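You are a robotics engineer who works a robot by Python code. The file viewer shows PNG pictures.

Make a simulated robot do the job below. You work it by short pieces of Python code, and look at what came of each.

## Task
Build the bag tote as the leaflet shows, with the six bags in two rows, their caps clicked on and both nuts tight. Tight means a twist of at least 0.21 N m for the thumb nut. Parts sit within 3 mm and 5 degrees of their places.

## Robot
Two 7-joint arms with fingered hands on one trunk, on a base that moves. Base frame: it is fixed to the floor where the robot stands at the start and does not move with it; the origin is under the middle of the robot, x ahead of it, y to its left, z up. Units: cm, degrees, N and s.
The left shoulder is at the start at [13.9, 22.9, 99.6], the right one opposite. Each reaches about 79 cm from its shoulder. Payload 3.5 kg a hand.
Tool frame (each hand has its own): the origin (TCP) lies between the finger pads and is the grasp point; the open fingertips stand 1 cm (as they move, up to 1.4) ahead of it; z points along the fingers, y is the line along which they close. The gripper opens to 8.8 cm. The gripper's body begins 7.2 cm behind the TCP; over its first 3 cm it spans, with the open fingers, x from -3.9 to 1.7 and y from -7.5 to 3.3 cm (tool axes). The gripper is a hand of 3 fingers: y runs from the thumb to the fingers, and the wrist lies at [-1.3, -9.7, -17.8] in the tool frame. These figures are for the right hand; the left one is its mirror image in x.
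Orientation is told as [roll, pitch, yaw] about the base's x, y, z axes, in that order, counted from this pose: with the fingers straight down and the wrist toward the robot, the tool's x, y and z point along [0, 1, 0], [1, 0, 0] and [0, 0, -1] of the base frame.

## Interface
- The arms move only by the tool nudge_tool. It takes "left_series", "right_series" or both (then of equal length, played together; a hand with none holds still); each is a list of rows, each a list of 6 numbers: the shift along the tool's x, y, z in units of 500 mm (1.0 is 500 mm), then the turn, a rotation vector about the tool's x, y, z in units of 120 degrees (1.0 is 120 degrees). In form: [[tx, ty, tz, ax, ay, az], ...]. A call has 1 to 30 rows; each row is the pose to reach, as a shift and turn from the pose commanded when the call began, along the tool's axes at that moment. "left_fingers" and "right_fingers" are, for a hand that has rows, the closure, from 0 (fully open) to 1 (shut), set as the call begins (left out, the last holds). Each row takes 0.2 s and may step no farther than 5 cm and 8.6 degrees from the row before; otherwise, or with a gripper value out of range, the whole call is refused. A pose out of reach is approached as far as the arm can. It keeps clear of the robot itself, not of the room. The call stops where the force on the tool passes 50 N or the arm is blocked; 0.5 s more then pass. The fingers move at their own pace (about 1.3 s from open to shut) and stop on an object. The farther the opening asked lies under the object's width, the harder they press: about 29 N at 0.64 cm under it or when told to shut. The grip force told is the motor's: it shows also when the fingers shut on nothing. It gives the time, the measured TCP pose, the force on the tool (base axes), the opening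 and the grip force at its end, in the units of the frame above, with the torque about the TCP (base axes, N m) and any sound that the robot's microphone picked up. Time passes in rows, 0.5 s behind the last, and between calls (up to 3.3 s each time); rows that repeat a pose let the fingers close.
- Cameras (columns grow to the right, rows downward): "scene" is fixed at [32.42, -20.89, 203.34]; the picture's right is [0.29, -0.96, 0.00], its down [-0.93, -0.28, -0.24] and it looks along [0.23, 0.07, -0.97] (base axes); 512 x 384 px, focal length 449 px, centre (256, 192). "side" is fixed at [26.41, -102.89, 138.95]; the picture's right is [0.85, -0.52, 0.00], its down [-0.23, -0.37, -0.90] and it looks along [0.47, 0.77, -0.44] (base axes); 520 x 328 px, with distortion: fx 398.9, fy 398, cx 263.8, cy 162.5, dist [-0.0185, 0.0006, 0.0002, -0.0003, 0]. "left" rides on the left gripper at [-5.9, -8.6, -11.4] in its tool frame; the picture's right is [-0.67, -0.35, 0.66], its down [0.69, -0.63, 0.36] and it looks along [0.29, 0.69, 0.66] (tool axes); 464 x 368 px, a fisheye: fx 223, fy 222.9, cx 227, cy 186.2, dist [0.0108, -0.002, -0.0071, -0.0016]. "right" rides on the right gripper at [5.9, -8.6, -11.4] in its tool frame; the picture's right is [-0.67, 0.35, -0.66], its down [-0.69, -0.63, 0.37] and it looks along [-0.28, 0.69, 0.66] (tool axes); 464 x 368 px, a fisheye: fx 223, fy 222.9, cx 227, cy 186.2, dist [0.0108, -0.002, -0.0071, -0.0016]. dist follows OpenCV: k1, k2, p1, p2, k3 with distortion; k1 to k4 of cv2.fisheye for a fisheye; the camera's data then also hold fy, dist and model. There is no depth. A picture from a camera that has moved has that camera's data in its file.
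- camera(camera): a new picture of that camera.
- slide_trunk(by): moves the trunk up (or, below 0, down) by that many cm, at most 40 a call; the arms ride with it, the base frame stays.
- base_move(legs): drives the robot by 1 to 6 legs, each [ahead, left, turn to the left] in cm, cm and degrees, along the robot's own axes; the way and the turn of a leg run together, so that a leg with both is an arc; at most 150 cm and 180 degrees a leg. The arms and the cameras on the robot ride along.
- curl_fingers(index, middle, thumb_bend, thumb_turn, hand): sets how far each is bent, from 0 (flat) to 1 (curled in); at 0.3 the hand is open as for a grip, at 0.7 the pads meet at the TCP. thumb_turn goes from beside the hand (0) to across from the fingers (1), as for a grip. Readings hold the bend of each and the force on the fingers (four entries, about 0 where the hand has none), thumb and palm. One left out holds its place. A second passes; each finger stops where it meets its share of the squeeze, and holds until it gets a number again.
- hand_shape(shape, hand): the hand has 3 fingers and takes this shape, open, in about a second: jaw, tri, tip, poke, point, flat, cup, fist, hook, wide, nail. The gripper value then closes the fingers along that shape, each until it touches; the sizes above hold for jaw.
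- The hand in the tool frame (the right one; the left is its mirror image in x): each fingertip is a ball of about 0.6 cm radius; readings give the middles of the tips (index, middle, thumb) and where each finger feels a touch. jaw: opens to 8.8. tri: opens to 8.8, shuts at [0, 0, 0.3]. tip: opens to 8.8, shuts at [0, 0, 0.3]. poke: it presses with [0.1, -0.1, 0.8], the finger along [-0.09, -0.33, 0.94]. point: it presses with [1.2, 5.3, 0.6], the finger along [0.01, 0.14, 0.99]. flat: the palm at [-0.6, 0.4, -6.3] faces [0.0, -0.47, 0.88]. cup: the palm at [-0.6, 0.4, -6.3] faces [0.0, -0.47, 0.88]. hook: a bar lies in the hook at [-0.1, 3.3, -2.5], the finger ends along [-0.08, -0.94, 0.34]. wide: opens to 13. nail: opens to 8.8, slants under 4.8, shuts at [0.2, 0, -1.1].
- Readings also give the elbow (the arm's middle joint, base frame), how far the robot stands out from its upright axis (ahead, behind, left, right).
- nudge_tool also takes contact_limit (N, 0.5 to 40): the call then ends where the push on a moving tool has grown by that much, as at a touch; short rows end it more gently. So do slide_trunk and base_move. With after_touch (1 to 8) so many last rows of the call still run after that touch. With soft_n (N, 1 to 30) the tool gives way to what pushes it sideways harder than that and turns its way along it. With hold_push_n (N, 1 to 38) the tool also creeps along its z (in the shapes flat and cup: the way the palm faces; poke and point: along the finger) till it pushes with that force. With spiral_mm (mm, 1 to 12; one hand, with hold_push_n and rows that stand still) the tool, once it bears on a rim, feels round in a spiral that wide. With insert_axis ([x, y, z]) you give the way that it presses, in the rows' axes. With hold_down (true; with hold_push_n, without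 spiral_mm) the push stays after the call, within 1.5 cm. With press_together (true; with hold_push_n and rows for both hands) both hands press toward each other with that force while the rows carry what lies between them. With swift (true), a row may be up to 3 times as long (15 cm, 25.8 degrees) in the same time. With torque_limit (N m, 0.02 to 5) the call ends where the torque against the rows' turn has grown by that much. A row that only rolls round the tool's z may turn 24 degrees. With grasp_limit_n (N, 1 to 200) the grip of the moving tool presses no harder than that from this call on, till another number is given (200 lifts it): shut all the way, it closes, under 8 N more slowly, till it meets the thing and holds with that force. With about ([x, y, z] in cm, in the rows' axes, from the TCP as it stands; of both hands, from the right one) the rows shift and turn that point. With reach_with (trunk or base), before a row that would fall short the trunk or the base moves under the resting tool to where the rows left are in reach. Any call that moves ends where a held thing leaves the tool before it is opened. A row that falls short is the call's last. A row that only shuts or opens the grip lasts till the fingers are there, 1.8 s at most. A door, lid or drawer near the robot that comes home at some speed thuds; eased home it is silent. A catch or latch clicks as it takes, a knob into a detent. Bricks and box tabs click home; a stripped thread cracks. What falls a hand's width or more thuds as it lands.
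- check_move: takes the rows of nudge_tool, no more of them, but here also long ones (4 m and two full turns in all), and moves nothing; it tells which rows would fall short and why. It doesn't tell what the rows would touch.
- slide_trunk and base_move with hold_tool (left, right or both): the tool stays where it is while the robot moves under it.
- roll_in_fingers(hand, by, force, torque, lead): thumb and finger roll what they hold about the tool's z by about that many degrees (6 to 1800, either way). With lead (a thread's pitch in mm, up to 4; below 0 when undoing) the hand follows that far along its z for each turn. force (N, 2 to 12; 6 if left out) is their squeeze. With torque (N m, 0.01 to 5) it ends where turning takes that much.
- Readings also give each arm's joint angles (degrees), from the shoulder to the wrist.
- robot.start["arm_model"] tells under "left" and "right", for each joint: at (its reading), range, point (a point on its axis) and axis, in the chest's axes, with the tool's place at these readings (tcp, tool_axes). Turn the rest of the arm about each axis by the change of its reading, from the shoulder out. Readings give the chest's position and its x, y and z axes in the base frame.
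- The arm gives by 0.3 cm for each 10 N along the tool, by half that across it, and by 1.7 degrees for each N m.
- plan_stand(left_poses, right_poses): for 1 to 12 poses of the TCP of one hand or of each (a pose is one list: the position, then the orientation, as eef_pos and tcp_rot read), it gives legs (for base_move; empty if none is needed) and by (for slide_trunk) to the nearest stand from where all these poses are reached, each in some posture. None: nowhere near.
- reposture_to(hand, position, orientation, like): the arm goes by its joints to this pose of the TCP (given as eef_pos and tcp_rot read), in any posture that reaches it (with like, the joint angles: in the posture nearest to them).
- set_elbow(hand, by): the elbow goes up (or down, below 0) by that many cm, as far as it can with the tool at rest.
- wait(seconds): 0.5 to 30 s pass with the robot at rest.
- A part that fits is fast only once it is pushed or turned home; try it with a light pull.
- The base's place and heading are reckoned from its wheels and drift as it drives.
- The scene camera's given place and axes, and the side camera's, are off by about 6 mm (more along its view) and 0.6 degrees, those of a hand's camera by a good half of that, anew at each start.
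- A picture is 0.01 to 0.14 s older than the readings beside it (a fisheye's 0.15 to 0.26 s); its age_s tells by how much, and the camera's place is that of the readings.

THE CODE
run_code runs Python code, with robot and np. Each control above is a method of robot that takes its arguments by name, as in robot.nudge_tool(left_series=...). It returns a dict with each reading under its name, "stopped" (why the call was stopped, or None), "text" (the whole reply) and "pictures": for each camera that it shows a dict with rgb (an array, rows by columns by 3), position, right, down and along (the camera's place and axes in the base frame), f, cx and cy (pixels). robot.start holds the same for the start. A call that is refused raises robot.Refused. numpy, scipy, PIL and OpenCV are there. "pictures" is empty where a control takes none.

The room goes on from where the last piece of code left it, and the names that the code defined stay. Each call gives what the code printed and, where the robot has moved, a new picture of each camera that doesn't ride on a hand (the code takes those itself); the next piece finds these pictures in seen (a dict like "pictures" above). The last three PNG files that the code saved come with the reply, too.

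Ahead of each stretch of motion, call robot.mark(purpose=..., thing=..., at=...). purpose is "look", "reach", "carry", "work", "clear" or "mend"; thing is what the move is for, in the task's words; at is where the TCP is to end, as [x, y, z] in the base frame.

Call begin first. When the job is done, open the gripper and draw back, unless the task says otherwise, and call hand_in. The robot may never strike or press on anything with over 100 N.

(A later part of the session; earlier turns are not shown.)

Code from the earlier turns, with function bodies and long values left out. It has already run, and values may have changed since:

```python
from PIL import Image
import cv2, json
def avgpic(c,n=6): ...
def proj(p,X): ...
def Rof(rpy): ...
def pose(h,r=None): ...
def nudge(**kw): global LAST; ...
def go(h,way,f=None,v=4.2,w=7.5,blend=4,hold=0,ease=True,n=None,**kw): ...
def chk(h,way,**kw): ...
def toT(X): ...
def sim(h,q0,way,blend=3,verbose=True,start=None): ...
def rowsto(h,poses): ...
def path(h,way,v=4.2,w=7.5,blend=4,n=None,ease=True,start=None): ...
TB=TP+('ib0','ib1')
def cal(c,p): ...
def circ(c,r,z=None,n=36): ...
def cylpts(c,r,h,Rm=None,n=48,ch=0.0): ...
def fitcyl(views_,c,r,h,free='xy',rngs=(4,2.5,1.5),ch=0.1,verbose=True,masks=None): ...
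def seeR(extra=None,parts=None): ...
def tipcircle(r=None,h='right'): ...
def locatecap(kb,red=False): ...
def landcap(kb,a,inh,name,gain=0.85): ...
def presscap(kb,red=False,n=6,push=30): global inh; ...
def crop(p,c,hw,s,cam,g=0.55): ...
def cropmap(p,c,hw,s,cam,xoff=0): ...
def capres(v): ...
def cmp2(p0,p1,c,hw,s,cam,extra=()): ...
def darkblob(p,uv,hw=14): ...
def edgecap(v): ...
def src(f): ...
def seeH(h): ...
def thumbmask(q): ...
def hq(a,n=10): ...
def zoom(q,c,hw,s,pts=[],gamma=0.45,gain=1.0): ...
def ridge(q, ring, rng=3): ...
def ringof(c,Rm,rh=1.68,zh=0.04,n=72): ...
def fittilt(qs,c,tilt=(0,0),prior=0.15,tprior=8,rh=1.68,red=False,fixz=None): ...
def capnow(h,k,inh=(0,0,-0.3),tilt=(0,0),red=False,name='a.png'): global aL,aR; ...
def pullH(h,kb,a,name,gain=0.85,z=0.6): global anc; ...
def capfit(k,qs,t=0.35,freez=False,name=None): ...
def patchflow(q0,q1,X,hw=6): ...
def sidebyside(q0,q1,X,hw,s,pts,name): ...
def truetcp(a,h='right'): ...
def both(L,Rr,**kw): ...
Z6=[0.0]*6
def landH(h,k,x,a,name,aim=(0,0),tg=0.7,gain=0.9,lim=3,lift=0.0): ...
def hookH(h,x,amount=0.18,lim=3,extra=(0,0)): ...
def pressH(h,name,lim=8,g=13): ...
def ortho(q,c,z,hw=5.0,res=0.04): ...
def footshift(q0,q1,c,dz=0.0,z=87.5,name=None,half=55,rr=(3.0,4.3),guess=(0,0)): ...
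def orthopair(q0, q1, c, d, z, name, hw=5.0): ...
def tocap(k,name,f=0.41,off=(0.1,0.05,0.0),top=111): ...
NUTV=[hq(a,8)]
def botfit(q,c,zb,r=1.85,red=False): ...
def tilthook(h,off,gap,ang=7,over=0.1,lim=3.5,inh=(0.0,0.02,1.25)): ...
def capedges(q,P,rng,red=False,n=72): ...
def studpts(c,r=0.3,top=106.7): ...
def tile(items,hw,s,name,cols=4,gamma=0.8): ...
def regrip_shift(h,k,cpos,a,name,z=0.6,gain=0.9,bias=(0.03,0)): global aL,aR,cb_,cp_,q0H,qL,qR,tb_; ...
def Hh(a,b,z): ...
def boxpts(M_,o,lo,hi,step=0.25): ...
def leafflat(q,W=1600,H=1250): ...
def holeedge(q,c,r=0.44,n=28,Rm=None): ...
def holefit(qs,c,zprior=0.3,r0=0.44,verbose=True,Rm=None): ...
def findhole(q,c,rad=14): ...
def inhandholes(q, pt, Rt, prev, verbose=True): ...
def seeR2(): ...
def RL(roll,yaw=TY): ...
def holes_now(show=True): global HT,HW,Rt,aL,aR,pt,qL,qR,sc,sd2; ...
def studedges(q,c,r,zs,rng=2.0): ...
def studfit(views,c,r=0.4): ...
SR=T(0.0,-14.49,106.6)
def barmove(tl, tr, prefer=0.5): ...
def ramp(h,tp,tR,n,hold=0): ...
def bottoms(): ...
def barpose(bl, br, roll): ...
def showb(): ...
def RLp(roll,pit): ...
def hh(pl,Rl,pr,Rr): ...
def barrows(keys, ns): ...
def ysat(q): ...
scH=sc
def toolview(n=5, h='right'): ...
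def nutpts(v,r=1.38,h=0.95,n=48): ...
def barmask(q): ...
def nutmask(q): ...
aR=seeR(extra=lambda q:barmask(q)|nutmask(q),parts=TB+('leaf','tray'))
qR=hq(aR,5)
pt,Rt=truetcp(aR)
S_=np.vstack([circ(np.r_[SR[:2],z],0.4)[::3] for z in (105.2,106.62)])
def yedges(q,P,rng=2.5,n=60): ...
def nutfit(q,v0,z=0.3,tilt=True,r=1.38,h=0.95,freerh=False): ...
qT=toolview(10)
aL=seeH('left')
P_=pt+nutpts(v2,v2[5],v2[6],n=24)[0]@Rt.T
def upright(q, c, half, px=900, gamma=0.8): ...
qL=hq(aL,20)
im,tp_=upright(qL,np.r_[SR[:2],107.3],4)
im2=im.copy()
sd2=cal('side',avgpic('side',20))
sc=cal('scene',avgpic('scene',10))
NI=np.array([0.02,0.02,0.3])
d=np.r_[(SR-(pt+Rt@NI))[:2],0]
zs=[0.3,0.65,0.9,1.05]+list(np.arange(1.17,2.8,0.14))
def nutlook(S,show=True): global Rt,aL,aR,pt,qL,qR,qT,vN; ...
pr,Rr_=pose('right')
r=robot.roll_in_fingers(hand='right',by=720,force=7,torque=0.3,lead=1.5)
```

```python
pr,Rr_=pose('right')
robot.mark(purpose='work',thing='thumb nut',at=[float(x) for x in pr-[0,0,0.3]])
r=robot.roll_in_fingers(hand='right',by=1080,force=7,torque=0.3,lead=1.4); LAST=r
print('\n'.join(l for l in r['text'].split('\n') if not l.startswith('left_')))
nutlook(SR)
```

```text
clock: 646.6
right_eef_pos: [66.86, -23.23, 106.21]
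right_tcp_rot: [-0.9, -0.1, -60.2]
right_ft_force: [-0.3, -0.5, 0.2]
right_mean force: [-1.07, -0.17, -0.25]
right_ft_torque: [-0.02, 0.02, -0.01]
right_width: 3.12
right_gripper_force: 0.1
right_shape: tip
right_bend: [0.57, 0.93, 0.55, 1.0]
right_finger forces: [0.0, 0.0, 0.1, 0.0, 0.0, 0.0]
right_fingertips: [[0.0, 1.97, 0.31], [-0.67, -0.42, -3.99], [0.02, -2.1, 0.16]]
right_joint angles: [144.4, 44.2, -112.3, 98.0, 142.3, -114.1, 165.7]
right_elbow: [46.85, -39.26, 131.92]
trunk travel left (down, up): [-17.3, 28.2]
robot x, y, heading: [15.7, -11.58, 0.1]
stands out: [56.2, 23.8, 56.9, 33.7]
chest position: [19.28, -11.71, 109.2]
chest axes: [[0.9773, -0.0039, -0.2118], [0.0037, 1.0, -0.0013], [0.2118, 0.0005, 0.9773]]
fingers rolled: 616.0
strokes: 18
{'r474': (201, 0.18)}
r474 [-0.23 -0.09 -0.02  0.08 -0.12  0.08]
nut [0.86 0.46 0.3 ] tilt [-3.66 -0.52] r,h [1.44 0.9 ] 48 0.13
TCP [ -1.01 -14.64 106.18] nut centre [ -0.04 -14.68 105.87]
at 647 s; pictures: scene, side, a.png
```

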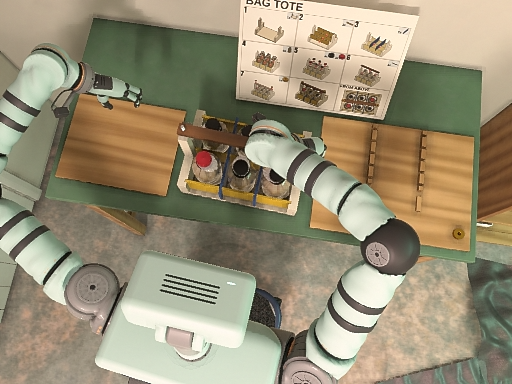

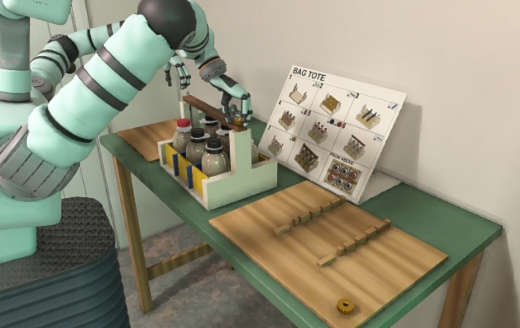

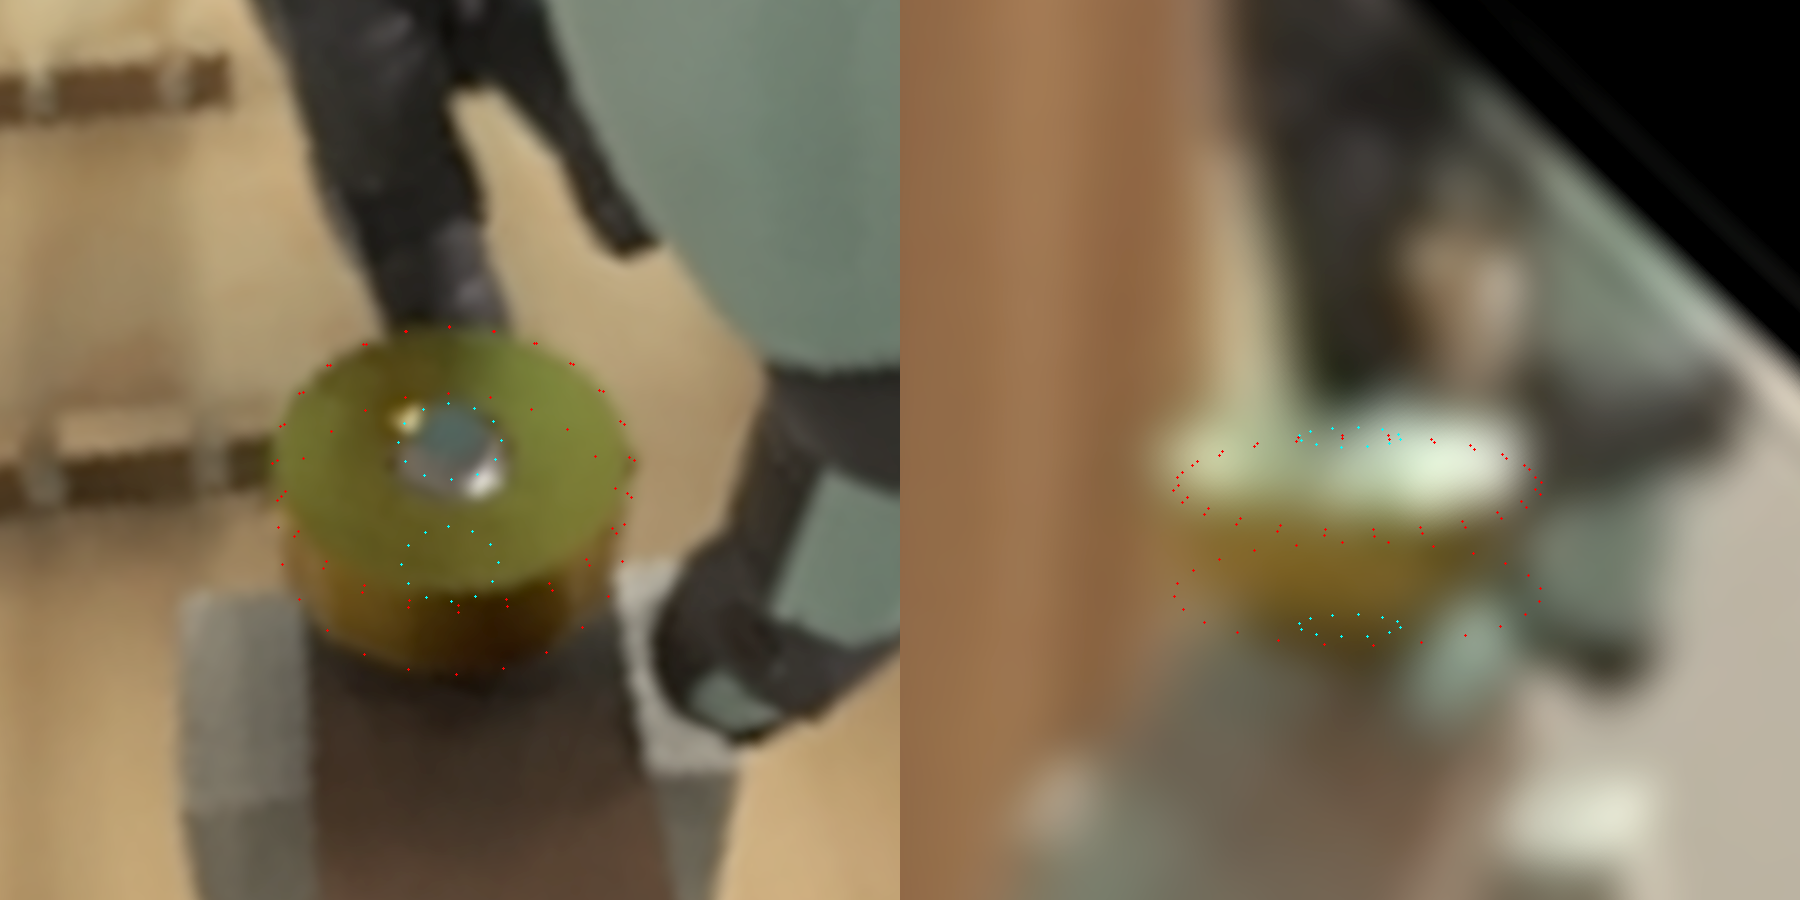

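```python
print({k:v for k,v in r.items() if k not in ('pictures','text') and not k.startswith('left_')}); print(repr(r['text'][:300]))
sc=cal('scene',avgpic('scene',10)); sd2=cal('side',avgpic('side',10))
def crop(q): return cv2.resize(q['rgb'][95:225,165:335],None,fx=5,fy=5,interpolation=cv2.INTER_CUBIC)
Image.fromarray(np.hstack([crop(scH),crop(sc)])).save('b.png')
d=np.abs(sc['rgb'].astype(float)-scH['rgb']*np.median(sc['rgb'][300:,:60].mean()/scH['rgb'][300:,:60].mean())).mean(2)
Image.fromarray(np.hstack([cv2.resize(np.repeat(np.clip(d*4,0,255).astype(np.uint8)[95:225,165:335,None],3,2),None,fx=5,fy=5),upright(sd2,np.r_[SR[:2],105.8],3.5,650)[0]])).save('a.png')
```

```text
{'stopped': None, 'clock': 646.6, 'right_eef_pos': [66.86, -23.23, 106.21], 'right_tcp_rot': [-0.9, -0.1, -60.2], 'right_ft_force': [-0.3, -0.5, 0.2], 'right_mean force': [-1.07, -0.17, -0.25], 'right_ft_torque': [-0.02, 0.02, -0.01], 'right_width': 3.12, 'right_gripper_force': 0.1, 'right_shape': 'tip', 'right_bend': [0.57, 0.93, 0.55, 1.0], 'right_finger forces': [0.0, 0.0, 0.1, 0.0, 0.0, 0.0], 'right_fingertips': [[0.0, 1.97, 0.31], [-0.67, -0.42, -3.99], [0.02, -2.1, 0.16]], 'right_joint angles': [144.4, 44.2, -112.3, 98.0, 142.3, -114.1, 165.7], 'right_elbow': [46.85, -39.26, 131.92], 'trunk travel left (down, up)': [-17.3, 28.2], 'robot x, y, heading': [15.7, -11.58, 0.1], 'stands out': [56.2, 23.8, 56.9, 33.7], 'chest position': [19.28, -11.71, 109.2], 'chest axes': [[0.9773, -0.0039, -0.2118], [0.0037, 1.0, -0.0013], [0.2118, 0.0005, 0.9773]], 'fingers rolled': 616.0, 'strokes': 18}
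'clock: 646.6\nleft_eef_pos: [68.01, 22.02, 105.0]\nleft_tcp_rot: [-0.1, 0.0, -65.1]\nleft_ft_force: [-0.4, -0.4, 0.0]\nleft_mean force: [0.0, 0.01, -0.05]\nleft_ft_torque: [0.0, 0.02, 0.04]\nleft_width: 5.13\nleft_gripper_force: 0.1\nleft_shape: jaw\nleft_bend: [0.48, 0.48, 0.46, 1.0]\nleft_finger forces: [0.'
at 647 s; pictures: b.png, a.png
```

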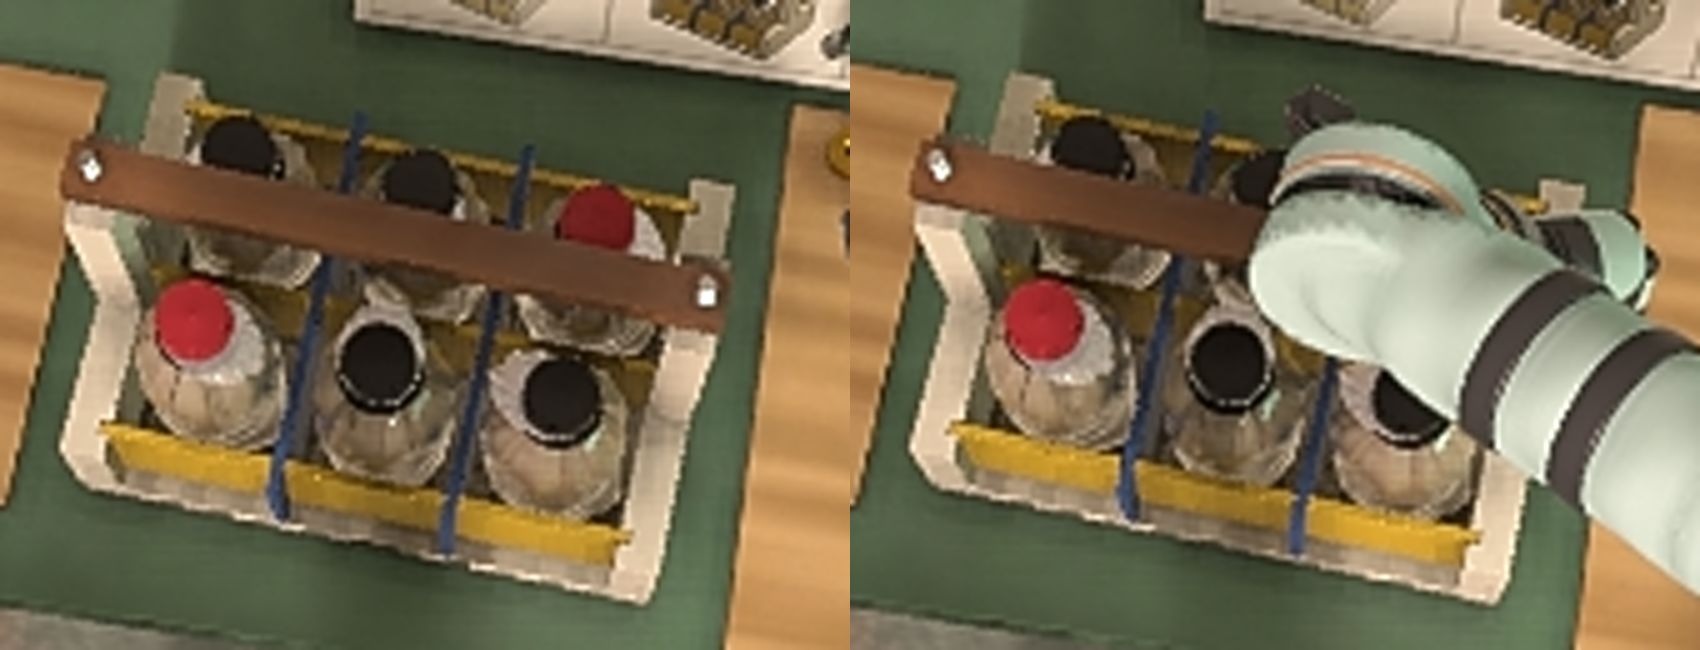

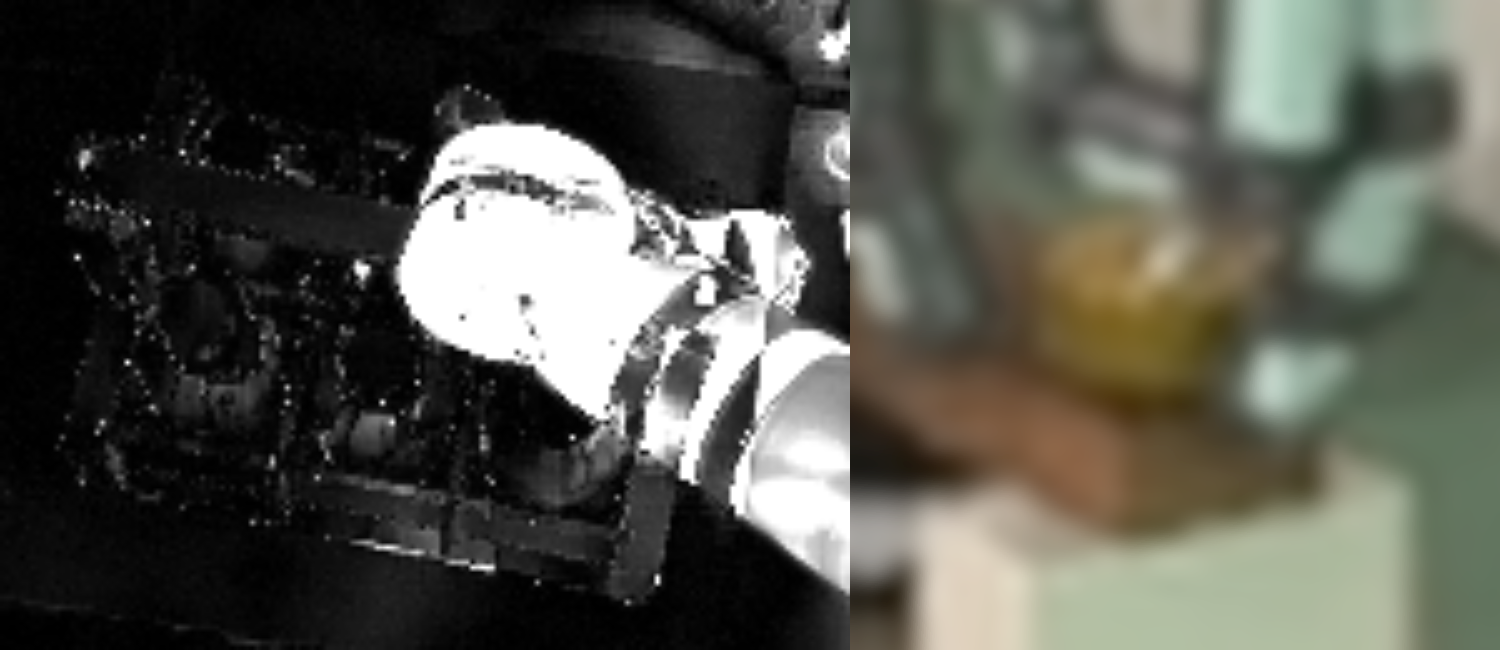

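```python
pr,Rr_=pose('right'); YT=42; RT=Rof([0,0,YT]); NJ=np.array([-0.12,-0.08,0.3]); NC=np.r_[SR[:2],106.12]; G=NC-RT@NJ
way=[(pr+[0,0,2.2],Rr_),(G+[0,0,2.5],RT)]
sim('right',LAST['right_joint angles'],way,blend=1.5)
robot.mark(purpose='reach',thing='thumb nut',at=[float(x) for x in G])
r=go('right',way,v=2.5,w=8.3,blend=1.5)
r=robot.hand_shape(shape='jaw',hand='right'); LAST=r
aR=seeR(extra=lambda q:barmask(q),parts=TB+('leaf','tray')); qR=hq(aR,8); pt,Rt=truetcp(aR); off=pt-pose('right')[0]; print('true',toT(pt),off)
N=fitcyl([ysat(qR)],[SR[0],SR[1],106.57],1.42,0.92,free='zrh',ch=0.04)
im,tp_=upright(qR,np.r_[SR[:2],106],3)
for P,col in ((cylpts([N['x'],N['y'],N['z']],N['r'],N['h'],n=24),(255,0,0)),(circ(np.r_[SR[:2],106.72],0.3)[::3],(0,255,255))):
    for u,v in tp_(P): cv2.circle(im,(int(u),int(v)),1,col,-1)
Image.fromarray(im).save('a.png')
```

```text
[109.  69. -66. 106. 120. -80.  46.] elbow [ 46.66 -53.74 120.27] min clear [31.2 22.4 17.  15.8] margin 8
t=650.4 stopped=None
 right: pos [67.89, -22.62, 108.94] rot [-0.1, -0.3, 42.0] F [-0.6, -0.2, -0.4] T [-0.04, 0.0, -0.01] w 3.12 grip 0.1 ff [0.1, 0.0, 0.0, 0.0, 0.0, 0.0] q [109.8, 69.7, -67.8, 106.7, 119.6, -78.2, 46.2]
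  >> right joints allow a turn about the tool's z of: [120.0, -70.0]
{'r475': (293, 0.17)}
r475 [-0.03 -0.01 -0.    0.04  0.11  0.09]
true [ -0.14 -14.37 108.85] [-0.06 -0.04 -0.08]
{'x': 67.99, 'y': -22.76, 'z': 106.88, 'r': 1.34, 'h': 1.6} [43] 0.4
at 653 s; pictures: scene, side, a.png
```

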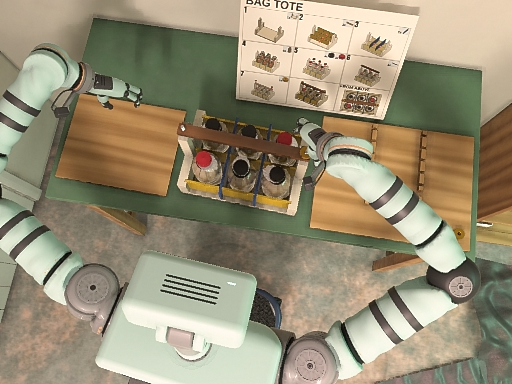

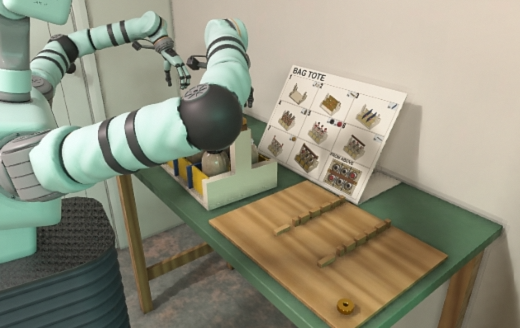

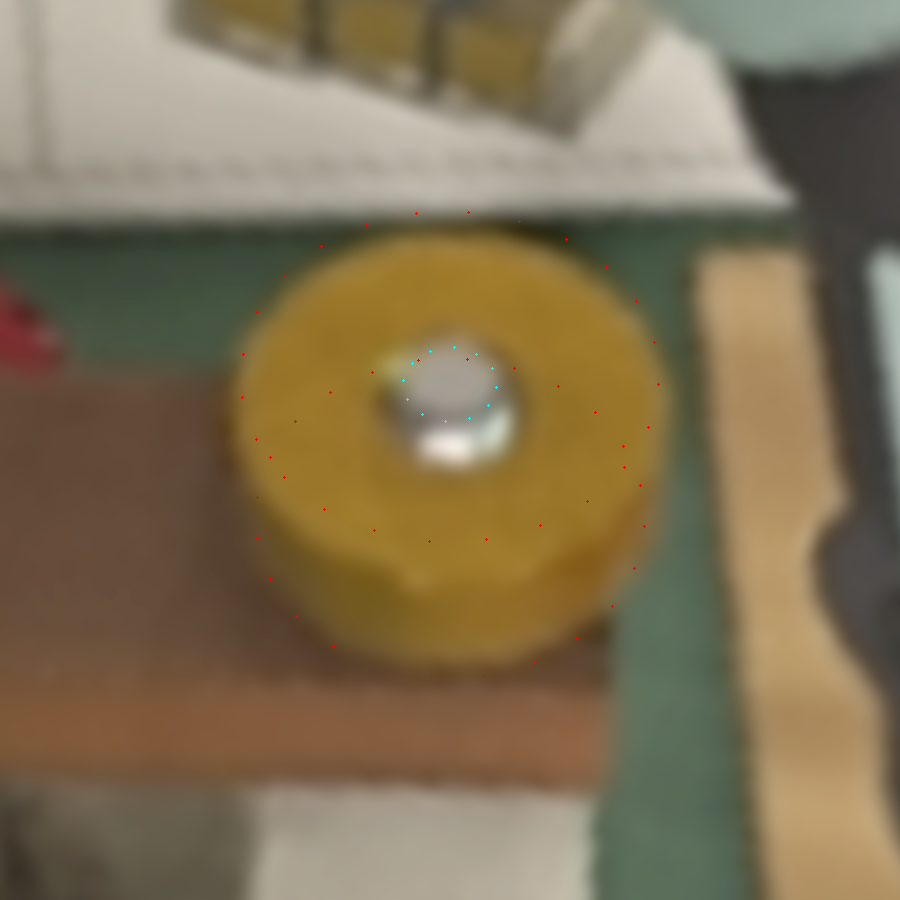

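```python
NC=np.r_[SR[:2],106.12]; G=NC-RT@NJ
r=go('right',[(G-off,RT)],f=0.5,v=1.0)
aR=seeR(extra=lambda q:barmask(q)|nutmask(q),parts=TB+('leaf','tray')); pt,Rt=truetcp(aR); print('nut in tool',Rt.T@(NC-pt),r['right_fingertips'])
d=G-pt; d=d*(np.abs(d)>0.08)*0.75; pr,Rr_=pose('right'); print(d)
r=nudge(right_series=rowsto('right',[(pr+d,Rr_)]*4),right_fingers=1,grasp_limit_n=28)
print(r['right_fingertips'],r.get('right_touch'),r.get('right_mean force'),tipcircle())
nutlook(SR)
```

```text
t=656.9 stopped=None
 right: pos [68.15, -22.61, 106.54] rot [0.2, 0.3, 42.0] F [0.4, -0.1, -0.2] T [0.03, -0.04, 0.03] w 4.37 grip 0.1 ff [0.0, 0.1, 0.1, 0.0, 0.0, 0.0] q [107.1, 69.3, -68.4, 107.9, 116.5, -76.0, 46.2]
  >> right joints allow a turn about the tool's z of: [120.0, -70.0]
{'r476': (275, 0.14)}
r476 [-0.18  0.05 -0.05  0.06  0.09  0.08]
nut in tool [-0.07 -0.14  0.37] [[0.46, 2.7, 0.25], [-0.92, 2.79, 0.33], [0.02, -2.77, 0.36]]
[-0.06  0.   -0.  ]
t=659.0 stopped=None
 right: pos [67.87, -22.5, 106.48] rot [0.3, 0.2, 41.9] F [-0.5, 3.3, 0.3] T [0.03, 0.02, 0.11] w 1.62 grip 27.8 ff [17.0, 9.0, 0.0, 0.0, 21.5, 0.1] q [107.0, 69.5, -68.3, 108.3, 116.4, -75.8, 46.4]
  >> right joints allow a turn about the tool's z of: [120.0, -70.0]
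[[0.31, 1.35, 0.28], [-1.01, 1.12, 0.18], [0.06, -1.97, 0.19]] [[0.1, 1.12, 0.32], [-0.93, 0.83, 0.34], [-0.14, -1.64, 0.15]] [0.12, 1.93, 0.22] [-0.08 -0.29  1.69]
{'r477': (292, 0.15)}
r477 [ 0.07  0.08 -0.07 -0.04  0.16  0.08]
nut [-0.1  -0.28  0.3 ] tilt [-8.54 -5.74] r,h [1.44 0.9 ] 23 0.13
TCP [ -0.03 -14.26 106.38] nut centre [ -0.19 -14.51 106.08]
at 659 s; pictures: scene, side, a.png
```

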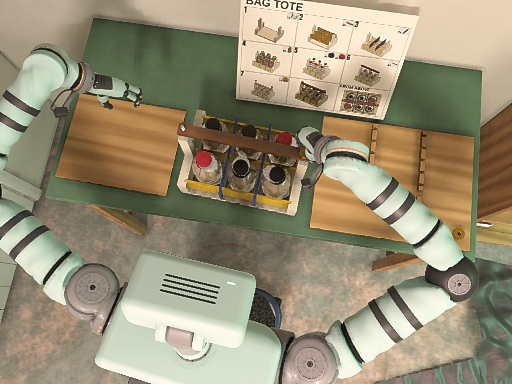

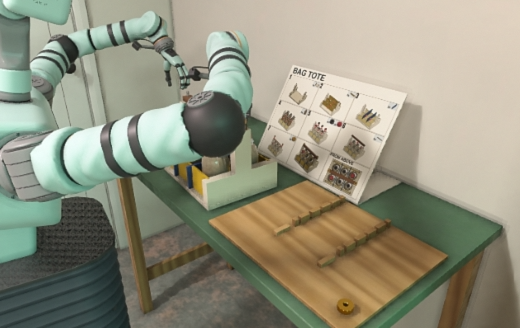

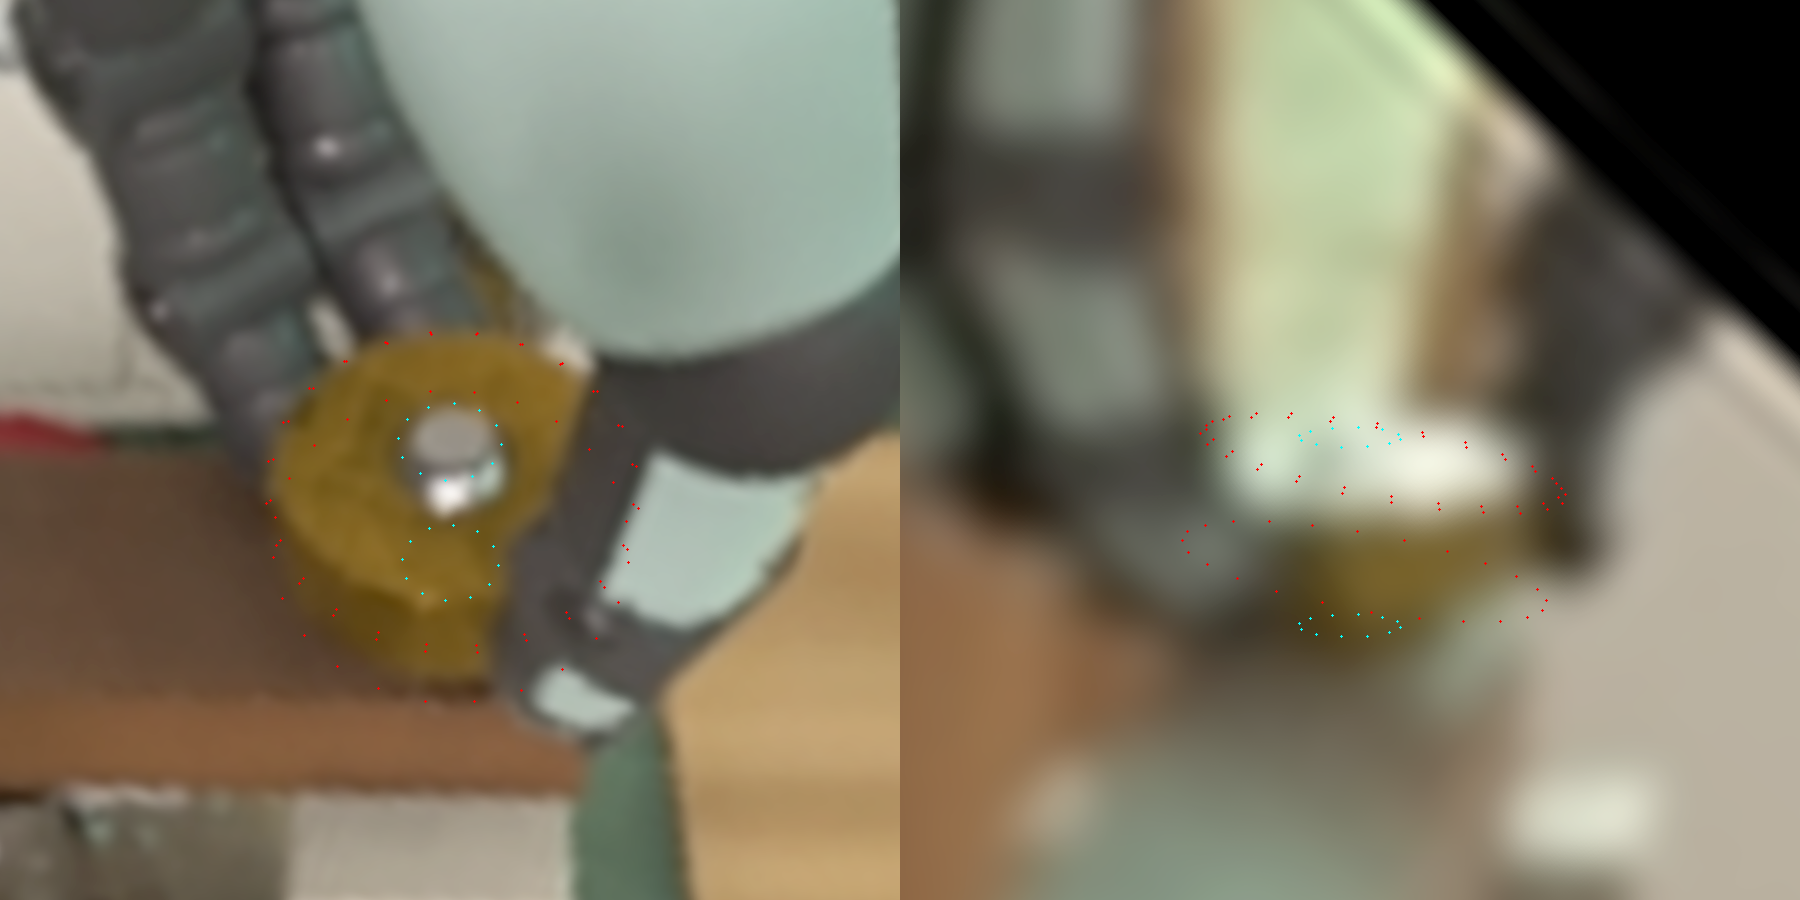

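```python
robot.mark(purpose='work',thing='thumb nut',at=[float(x) for x in pose('right')[0]])
rows=[[0,0,0,0,0,3.0*(i+1)/120] for i in range(20)]
r=nudge(right_series=rows,about=[-0.14,-0.22,0.3],torque_limit=0.22,contact_limit=9)
print(r['right_fingertips'],r.get('right_touch'),r['right_ft_torque'],[l for l in r['text'].split('\n') if 'sound' in l or 'heard' in l])
c_=robot.camera(camera='right'); print([k for k in c_ if k!='pictures'])
nutlook(SR)
```

```text
t=661.6 stopped=stopped in row 9 (right hand): the torque grew by the amount asked; the commanded pose is now the measured one
 right: pos [67.95, -22.32, 106.5] rot [0.5, 0.1, 19.7] F [-0.2, 5.6, -0.4] T [0.0, -0.02, 0.36] w 1.38 grip 27.7 ff [24.2, 12.3, 0.0, 0.0, 27.2, 0.1] q [114.5, 68.0, -75.7, 112.8, 107.8, -82.7, 79.2]
  >> right joints allow a turn about the tool's z of: [100.0, -90.0] | stopped in row 9 (right hand): the torque grew by the amount asked; the commanded pose is now the measured one
[[0.5, 1.05, 0.32], [-0.96, 1.38, 0.33], [-0.12, -2.04, 0.2]] [[0.24, 0.88, 0.29], [-0.91, 1.04, 0.34], [-0.03, -1.6, 0.22]] [0.0, -0.02, 0.36] []
['stopped', 'text', 'taken']
{'r478': (283, 0.15)}
r478 [-0.03  0.04  0.08  0.    0.08 -0.01]
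nut [-0.5  -0.22  0.3 ] tilt [-4.6  -1.13] r,h [1.44 0.9 ] 20 0.16
TCP [  0.02 -13.96 106.42] nut centre [ -0.06 -14.5  106.12]
at 662 s; pictures: scene, side, a.png
```

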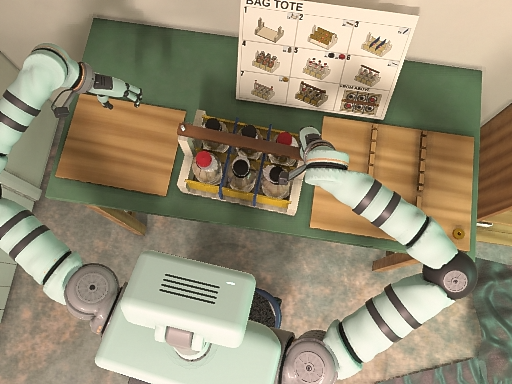

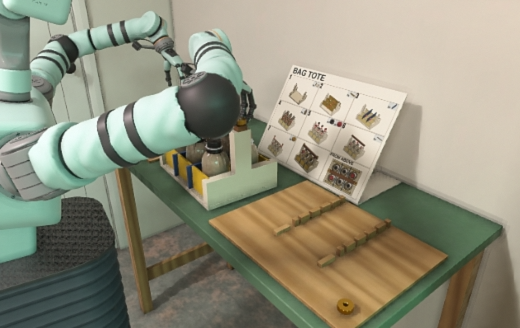

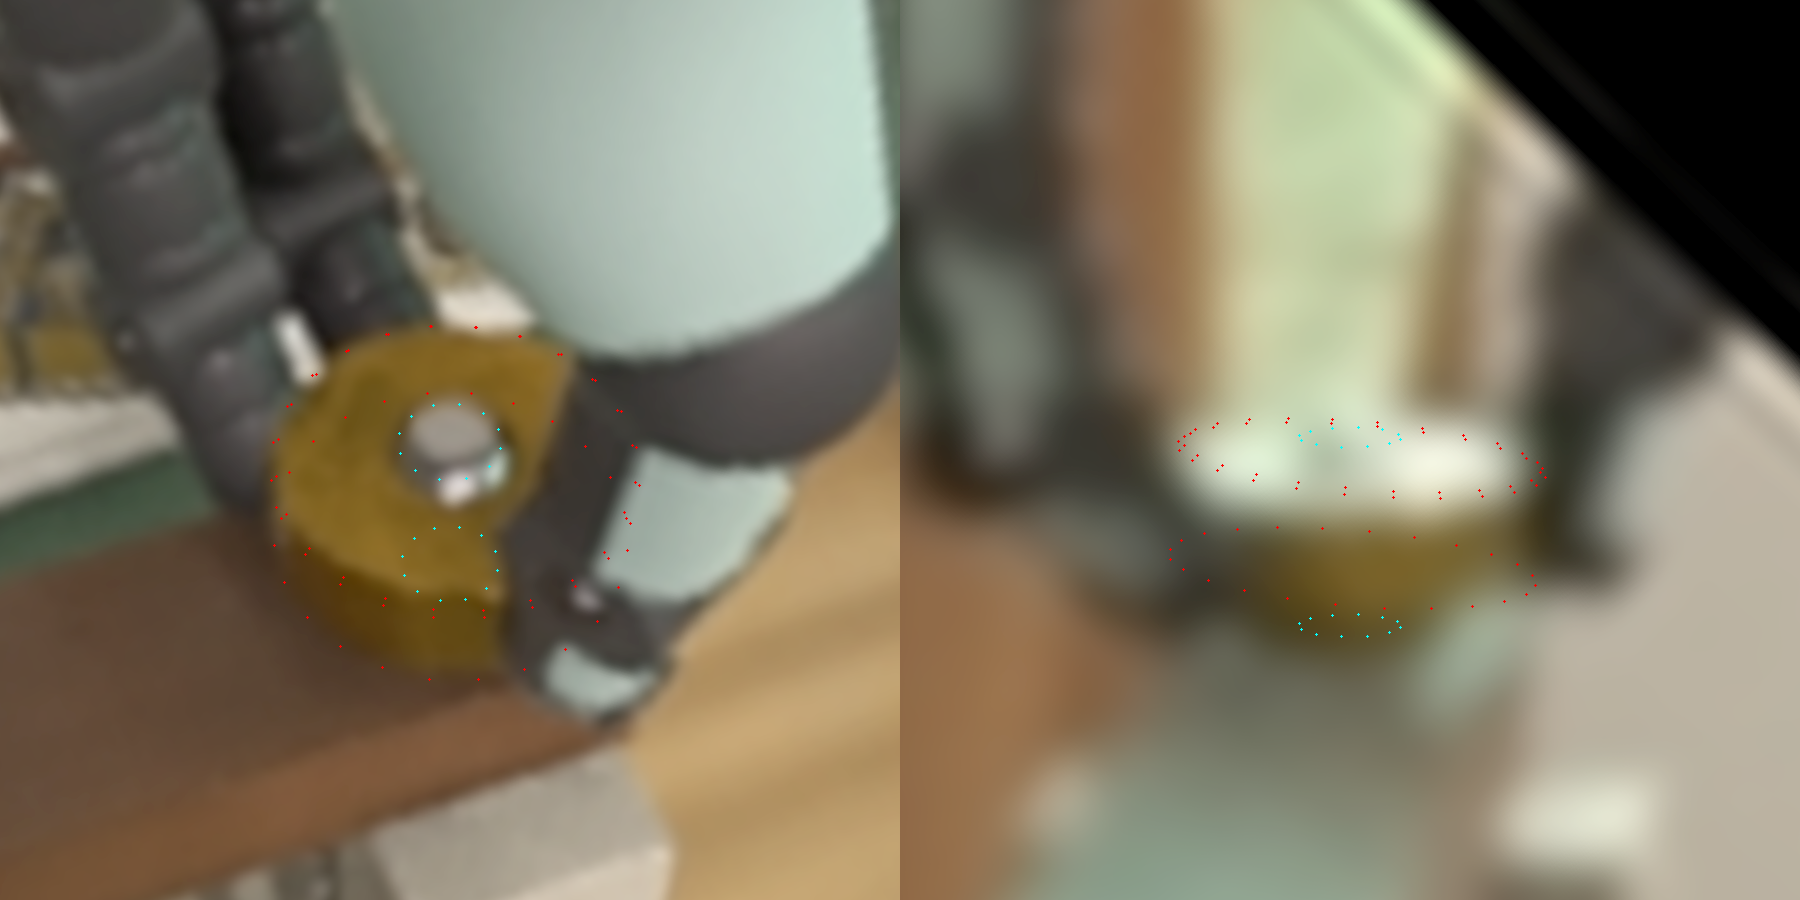

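```python
pr,Rr_=pose('right'); YN=-5; RN=Rof([0,0,YN]); NM=np.array([64.32,-66.76,86.6])
way=[(pr+[0,0,3.5],Rr_),([65.5,-55,103],RN),(NM+[0.1,0,9],RN),(NM+[0.1,0,4.3],RN)]
q_=sim('right',LAST['right_joint angles'],way,blend=3); chk('right',way,blend=3)
robot.mark(purpose='reach',thing='thumb nut',at=[float(x) for x in way[-1][0]])
r=nudge(right_series=[Z6]*2+path('right',way,blend=3),right_fingers=0.42)
r=robot.hand_shape(shape='tip',hand='right'); LAST=r
aR=seeR(parts=TB+('leaf','tray')); qR=hq(aR,8); pt,Rt=truetcp(aR); off=pt-pose('right')[0]; print('true',pt,off)
N2b=fitcyl([ysat(qR)],[64.3,-66.76,87.0],1.4,0.9,free='xy',ch=0.05)
c=np.array([N2b['x'],N2b['y'],N2b['z']])
Image.fromarray(np.hstack([cv2.resize(qR['rgb'],None,fx=2,fy=2,interpolation=cv2.INTER_CUBIC),cv2.resize(zoom(qR,c,30,12,[cylpts(c,N2b['r'],N2b['h'],n=24)],gamma=0.7),(736,736))])).save('a.png')
sc=cal('scene',avgpic('scene',10)); sd2=cal('side',avgpic('side',10))
Image.fromarray(np.hstack([crop(scH),crop(sc)])).save('b.png')
```

```text
[ 87. 112. -96.  97. 111. -38.  18.] elbow [ 27.36 -64.08 118.38] min clear [32.7 22.2 16.9 15.6] margin 26
right check: every row is in reach
right fingertips at the last pose, as now bent (base frame): [[65.5, -66.5, 90.6], [65.6, -68.0, 90.5], [62.3, -66.9, 90.7]]
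t=668.1 stopped=None
 right: pos [64.32, -66.88, 90.98] rot [-0.1, -0.4, -5.3] F [-0.1, -0.8, 0.3] T [0.01, 0.03, 0.04] w 5.07 grip 0.0 ff [0.0, 0.0, 0.0, 0.0, 0.0, 0.0] q [80.2, 112.0, -88.6, 97.4, 110.7, -37.1, 18.5]
  >> right joints allow a turn about the tool's z of: [0.0, 0.0]
{'r479': (40, 0.12)}
r479 [-0.05 -0.01 -0.1   0.06 -0.04  0.04]
true [ 64.17 -66.83  90.94] [-0.16  0.05 -0.04]
{'x': 64.23, 'y': -66.93, 'z': 87.0, 'r': 1.4, 'h': 0.9} [47] 0.08
at 669 s; pictures: scene, side, a.png, b.png
```

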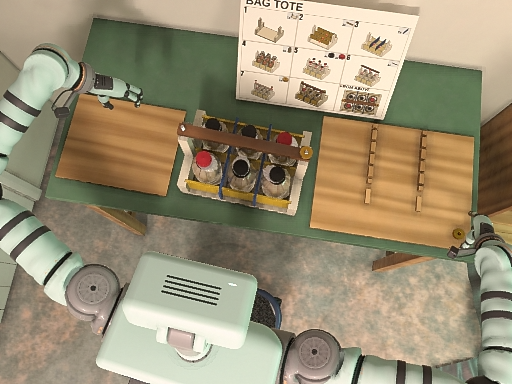

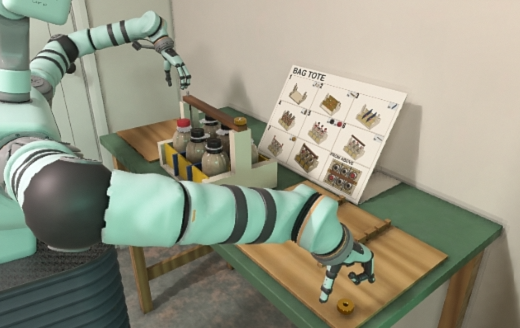

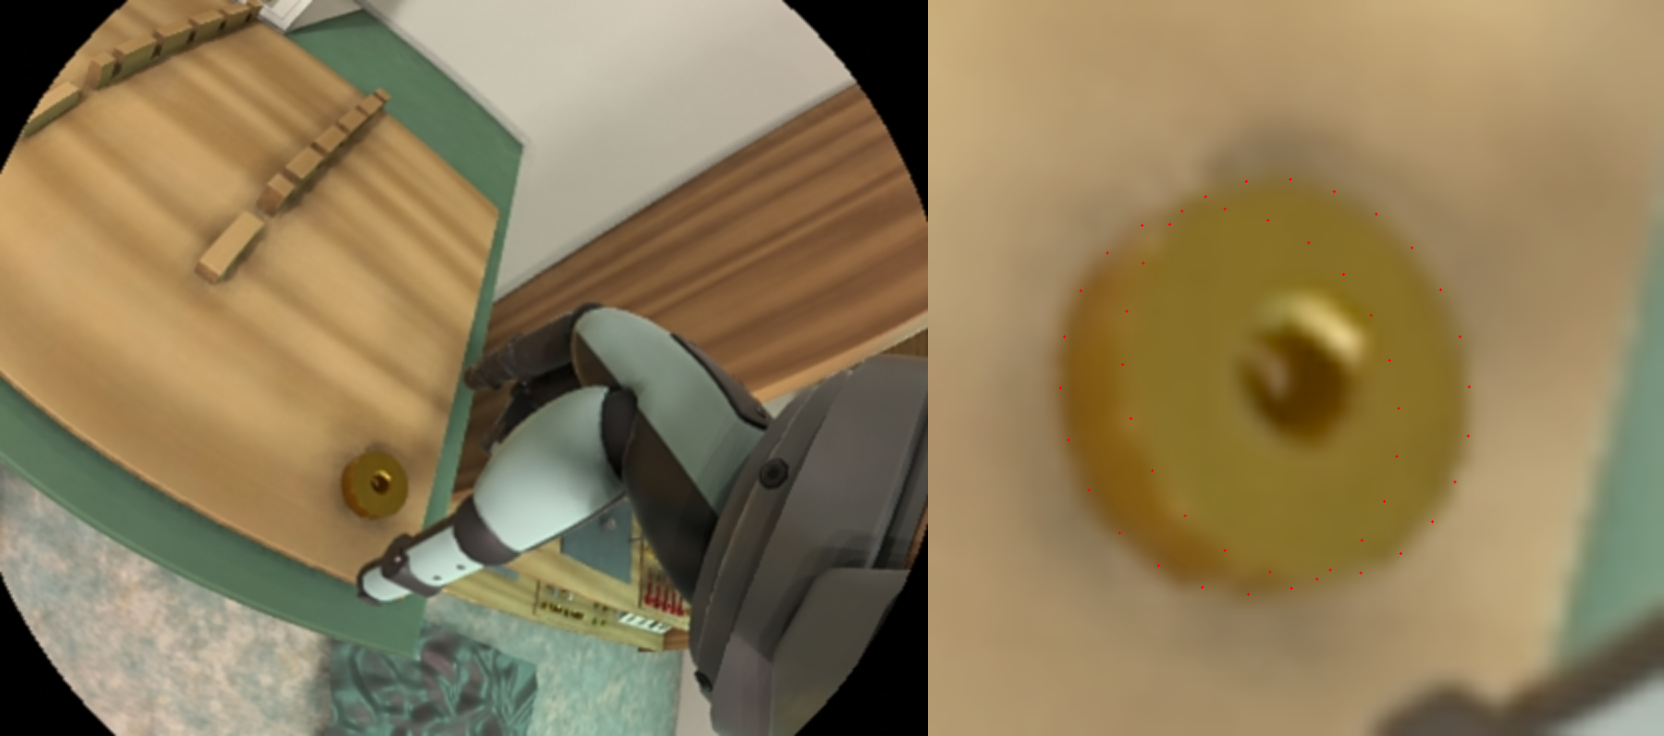

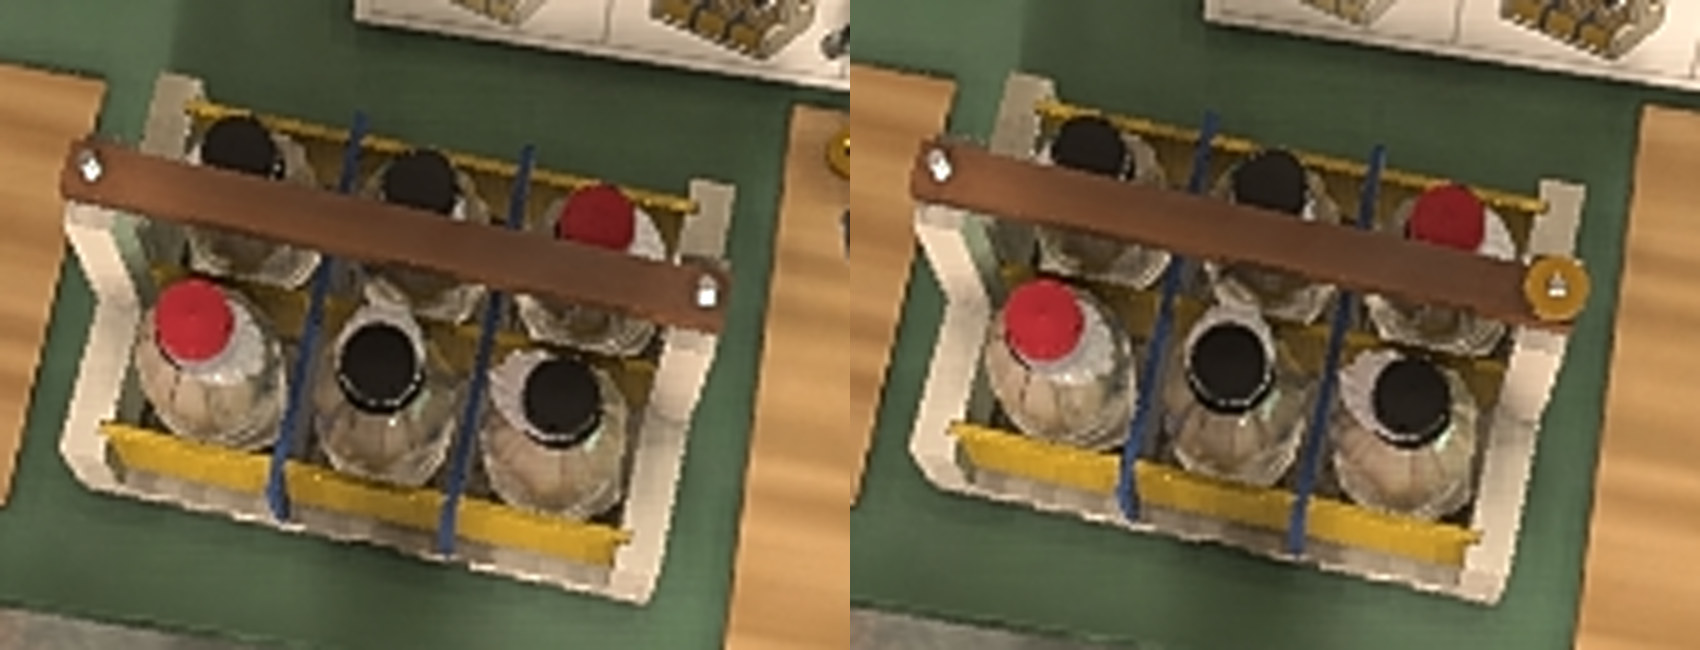

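```python
N2c=fitcyl([ysat(q) for q in (qR,NUTV[0],NUTV[1],sc,sd2)],[64.25,-66.85,87.05],1.4,0.9,free='xyz',ch=0.05)
zt=float(np.clip(N2c['z'],86.95,87.1)); N2b=fitcyl([ysat(qR)],[64.23,-66.9,zt],1.4,0.9,free='xy',ch=0.05)
NM=np.array([N2b['x'],N2b['y'],zt-0.47]); G=NM-RN@np.array([0.02,-0.08,0.3]); chk('right',[(G-off,RN)],v=1.6)
robot.mark(purpose='reach',thing='thumb nut',at=[float(x) for x in G])
r=go('right',[(G-off,RN)],f=0.48,v=1.6)
qT=toolview(8); pr,Rr_=pose('right'); print('nut in tool by reading',Rr_.T@(NM-pr-off))
v_,_=nutfit(qT,[0,0,0.3,0,0],tilt=False,r=1.44,h=0.9)
sd2=cal('side',avgpic('side',8))
Image.fromarray(np.hstack([cv2.resize(zoom(qT,[0,0,0.3],50,8,[nutpts(v_,1.44,0.9,n=24)[0],np.array(r['right_fingertips'])],gamma=0.7),(800,800)),upright(sd2,NM,4,800)[0]])).save('a.png')
```

```text
{'x': 64.2, 'y': -66.86, 'z': 87.12, 'r': 1.4, 'h': 0.9} [47, 32, 38, 48, 48] 0.24
{'x': 64.18, 'y': -66.88, 'z': 87.1, 'r': 1.4, 'h': 0.9} [47] 0.11
right check: every row is in reach
right fingertips at the last pose, as now bent (base frame): [[69.3, -67.4, 86.7], [64.0, -67.6, 90.6], [59.4, -66.5, 86.8]]
t=670.7 stopped=None
 right: pos [64.3, -66.82, 87.08] rot [0.2, 0.5, -5.2] F [0.8, 0.8, 0.7] T [-0.01, -0.04, -0.04] w 4.5 grip 0.0 ff [0.9, 0.1, 0.0, 0.0, 0.1, 0.1] q [76.3, 108.6, -90.7, 95.9, 107.9, -30.7, 17.8]
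  >> right joints allow a turn about the tool's z of: [0.0, 0.0]
nut in tool by reading [-0.11  0.06  0.41]
nut [-0.04  0.02  0.3 ] tilt [-0.01 -0.01] r,h [1.43 0.91] 60 0.22
at 671 s; pictures: scene, side, a.png
```

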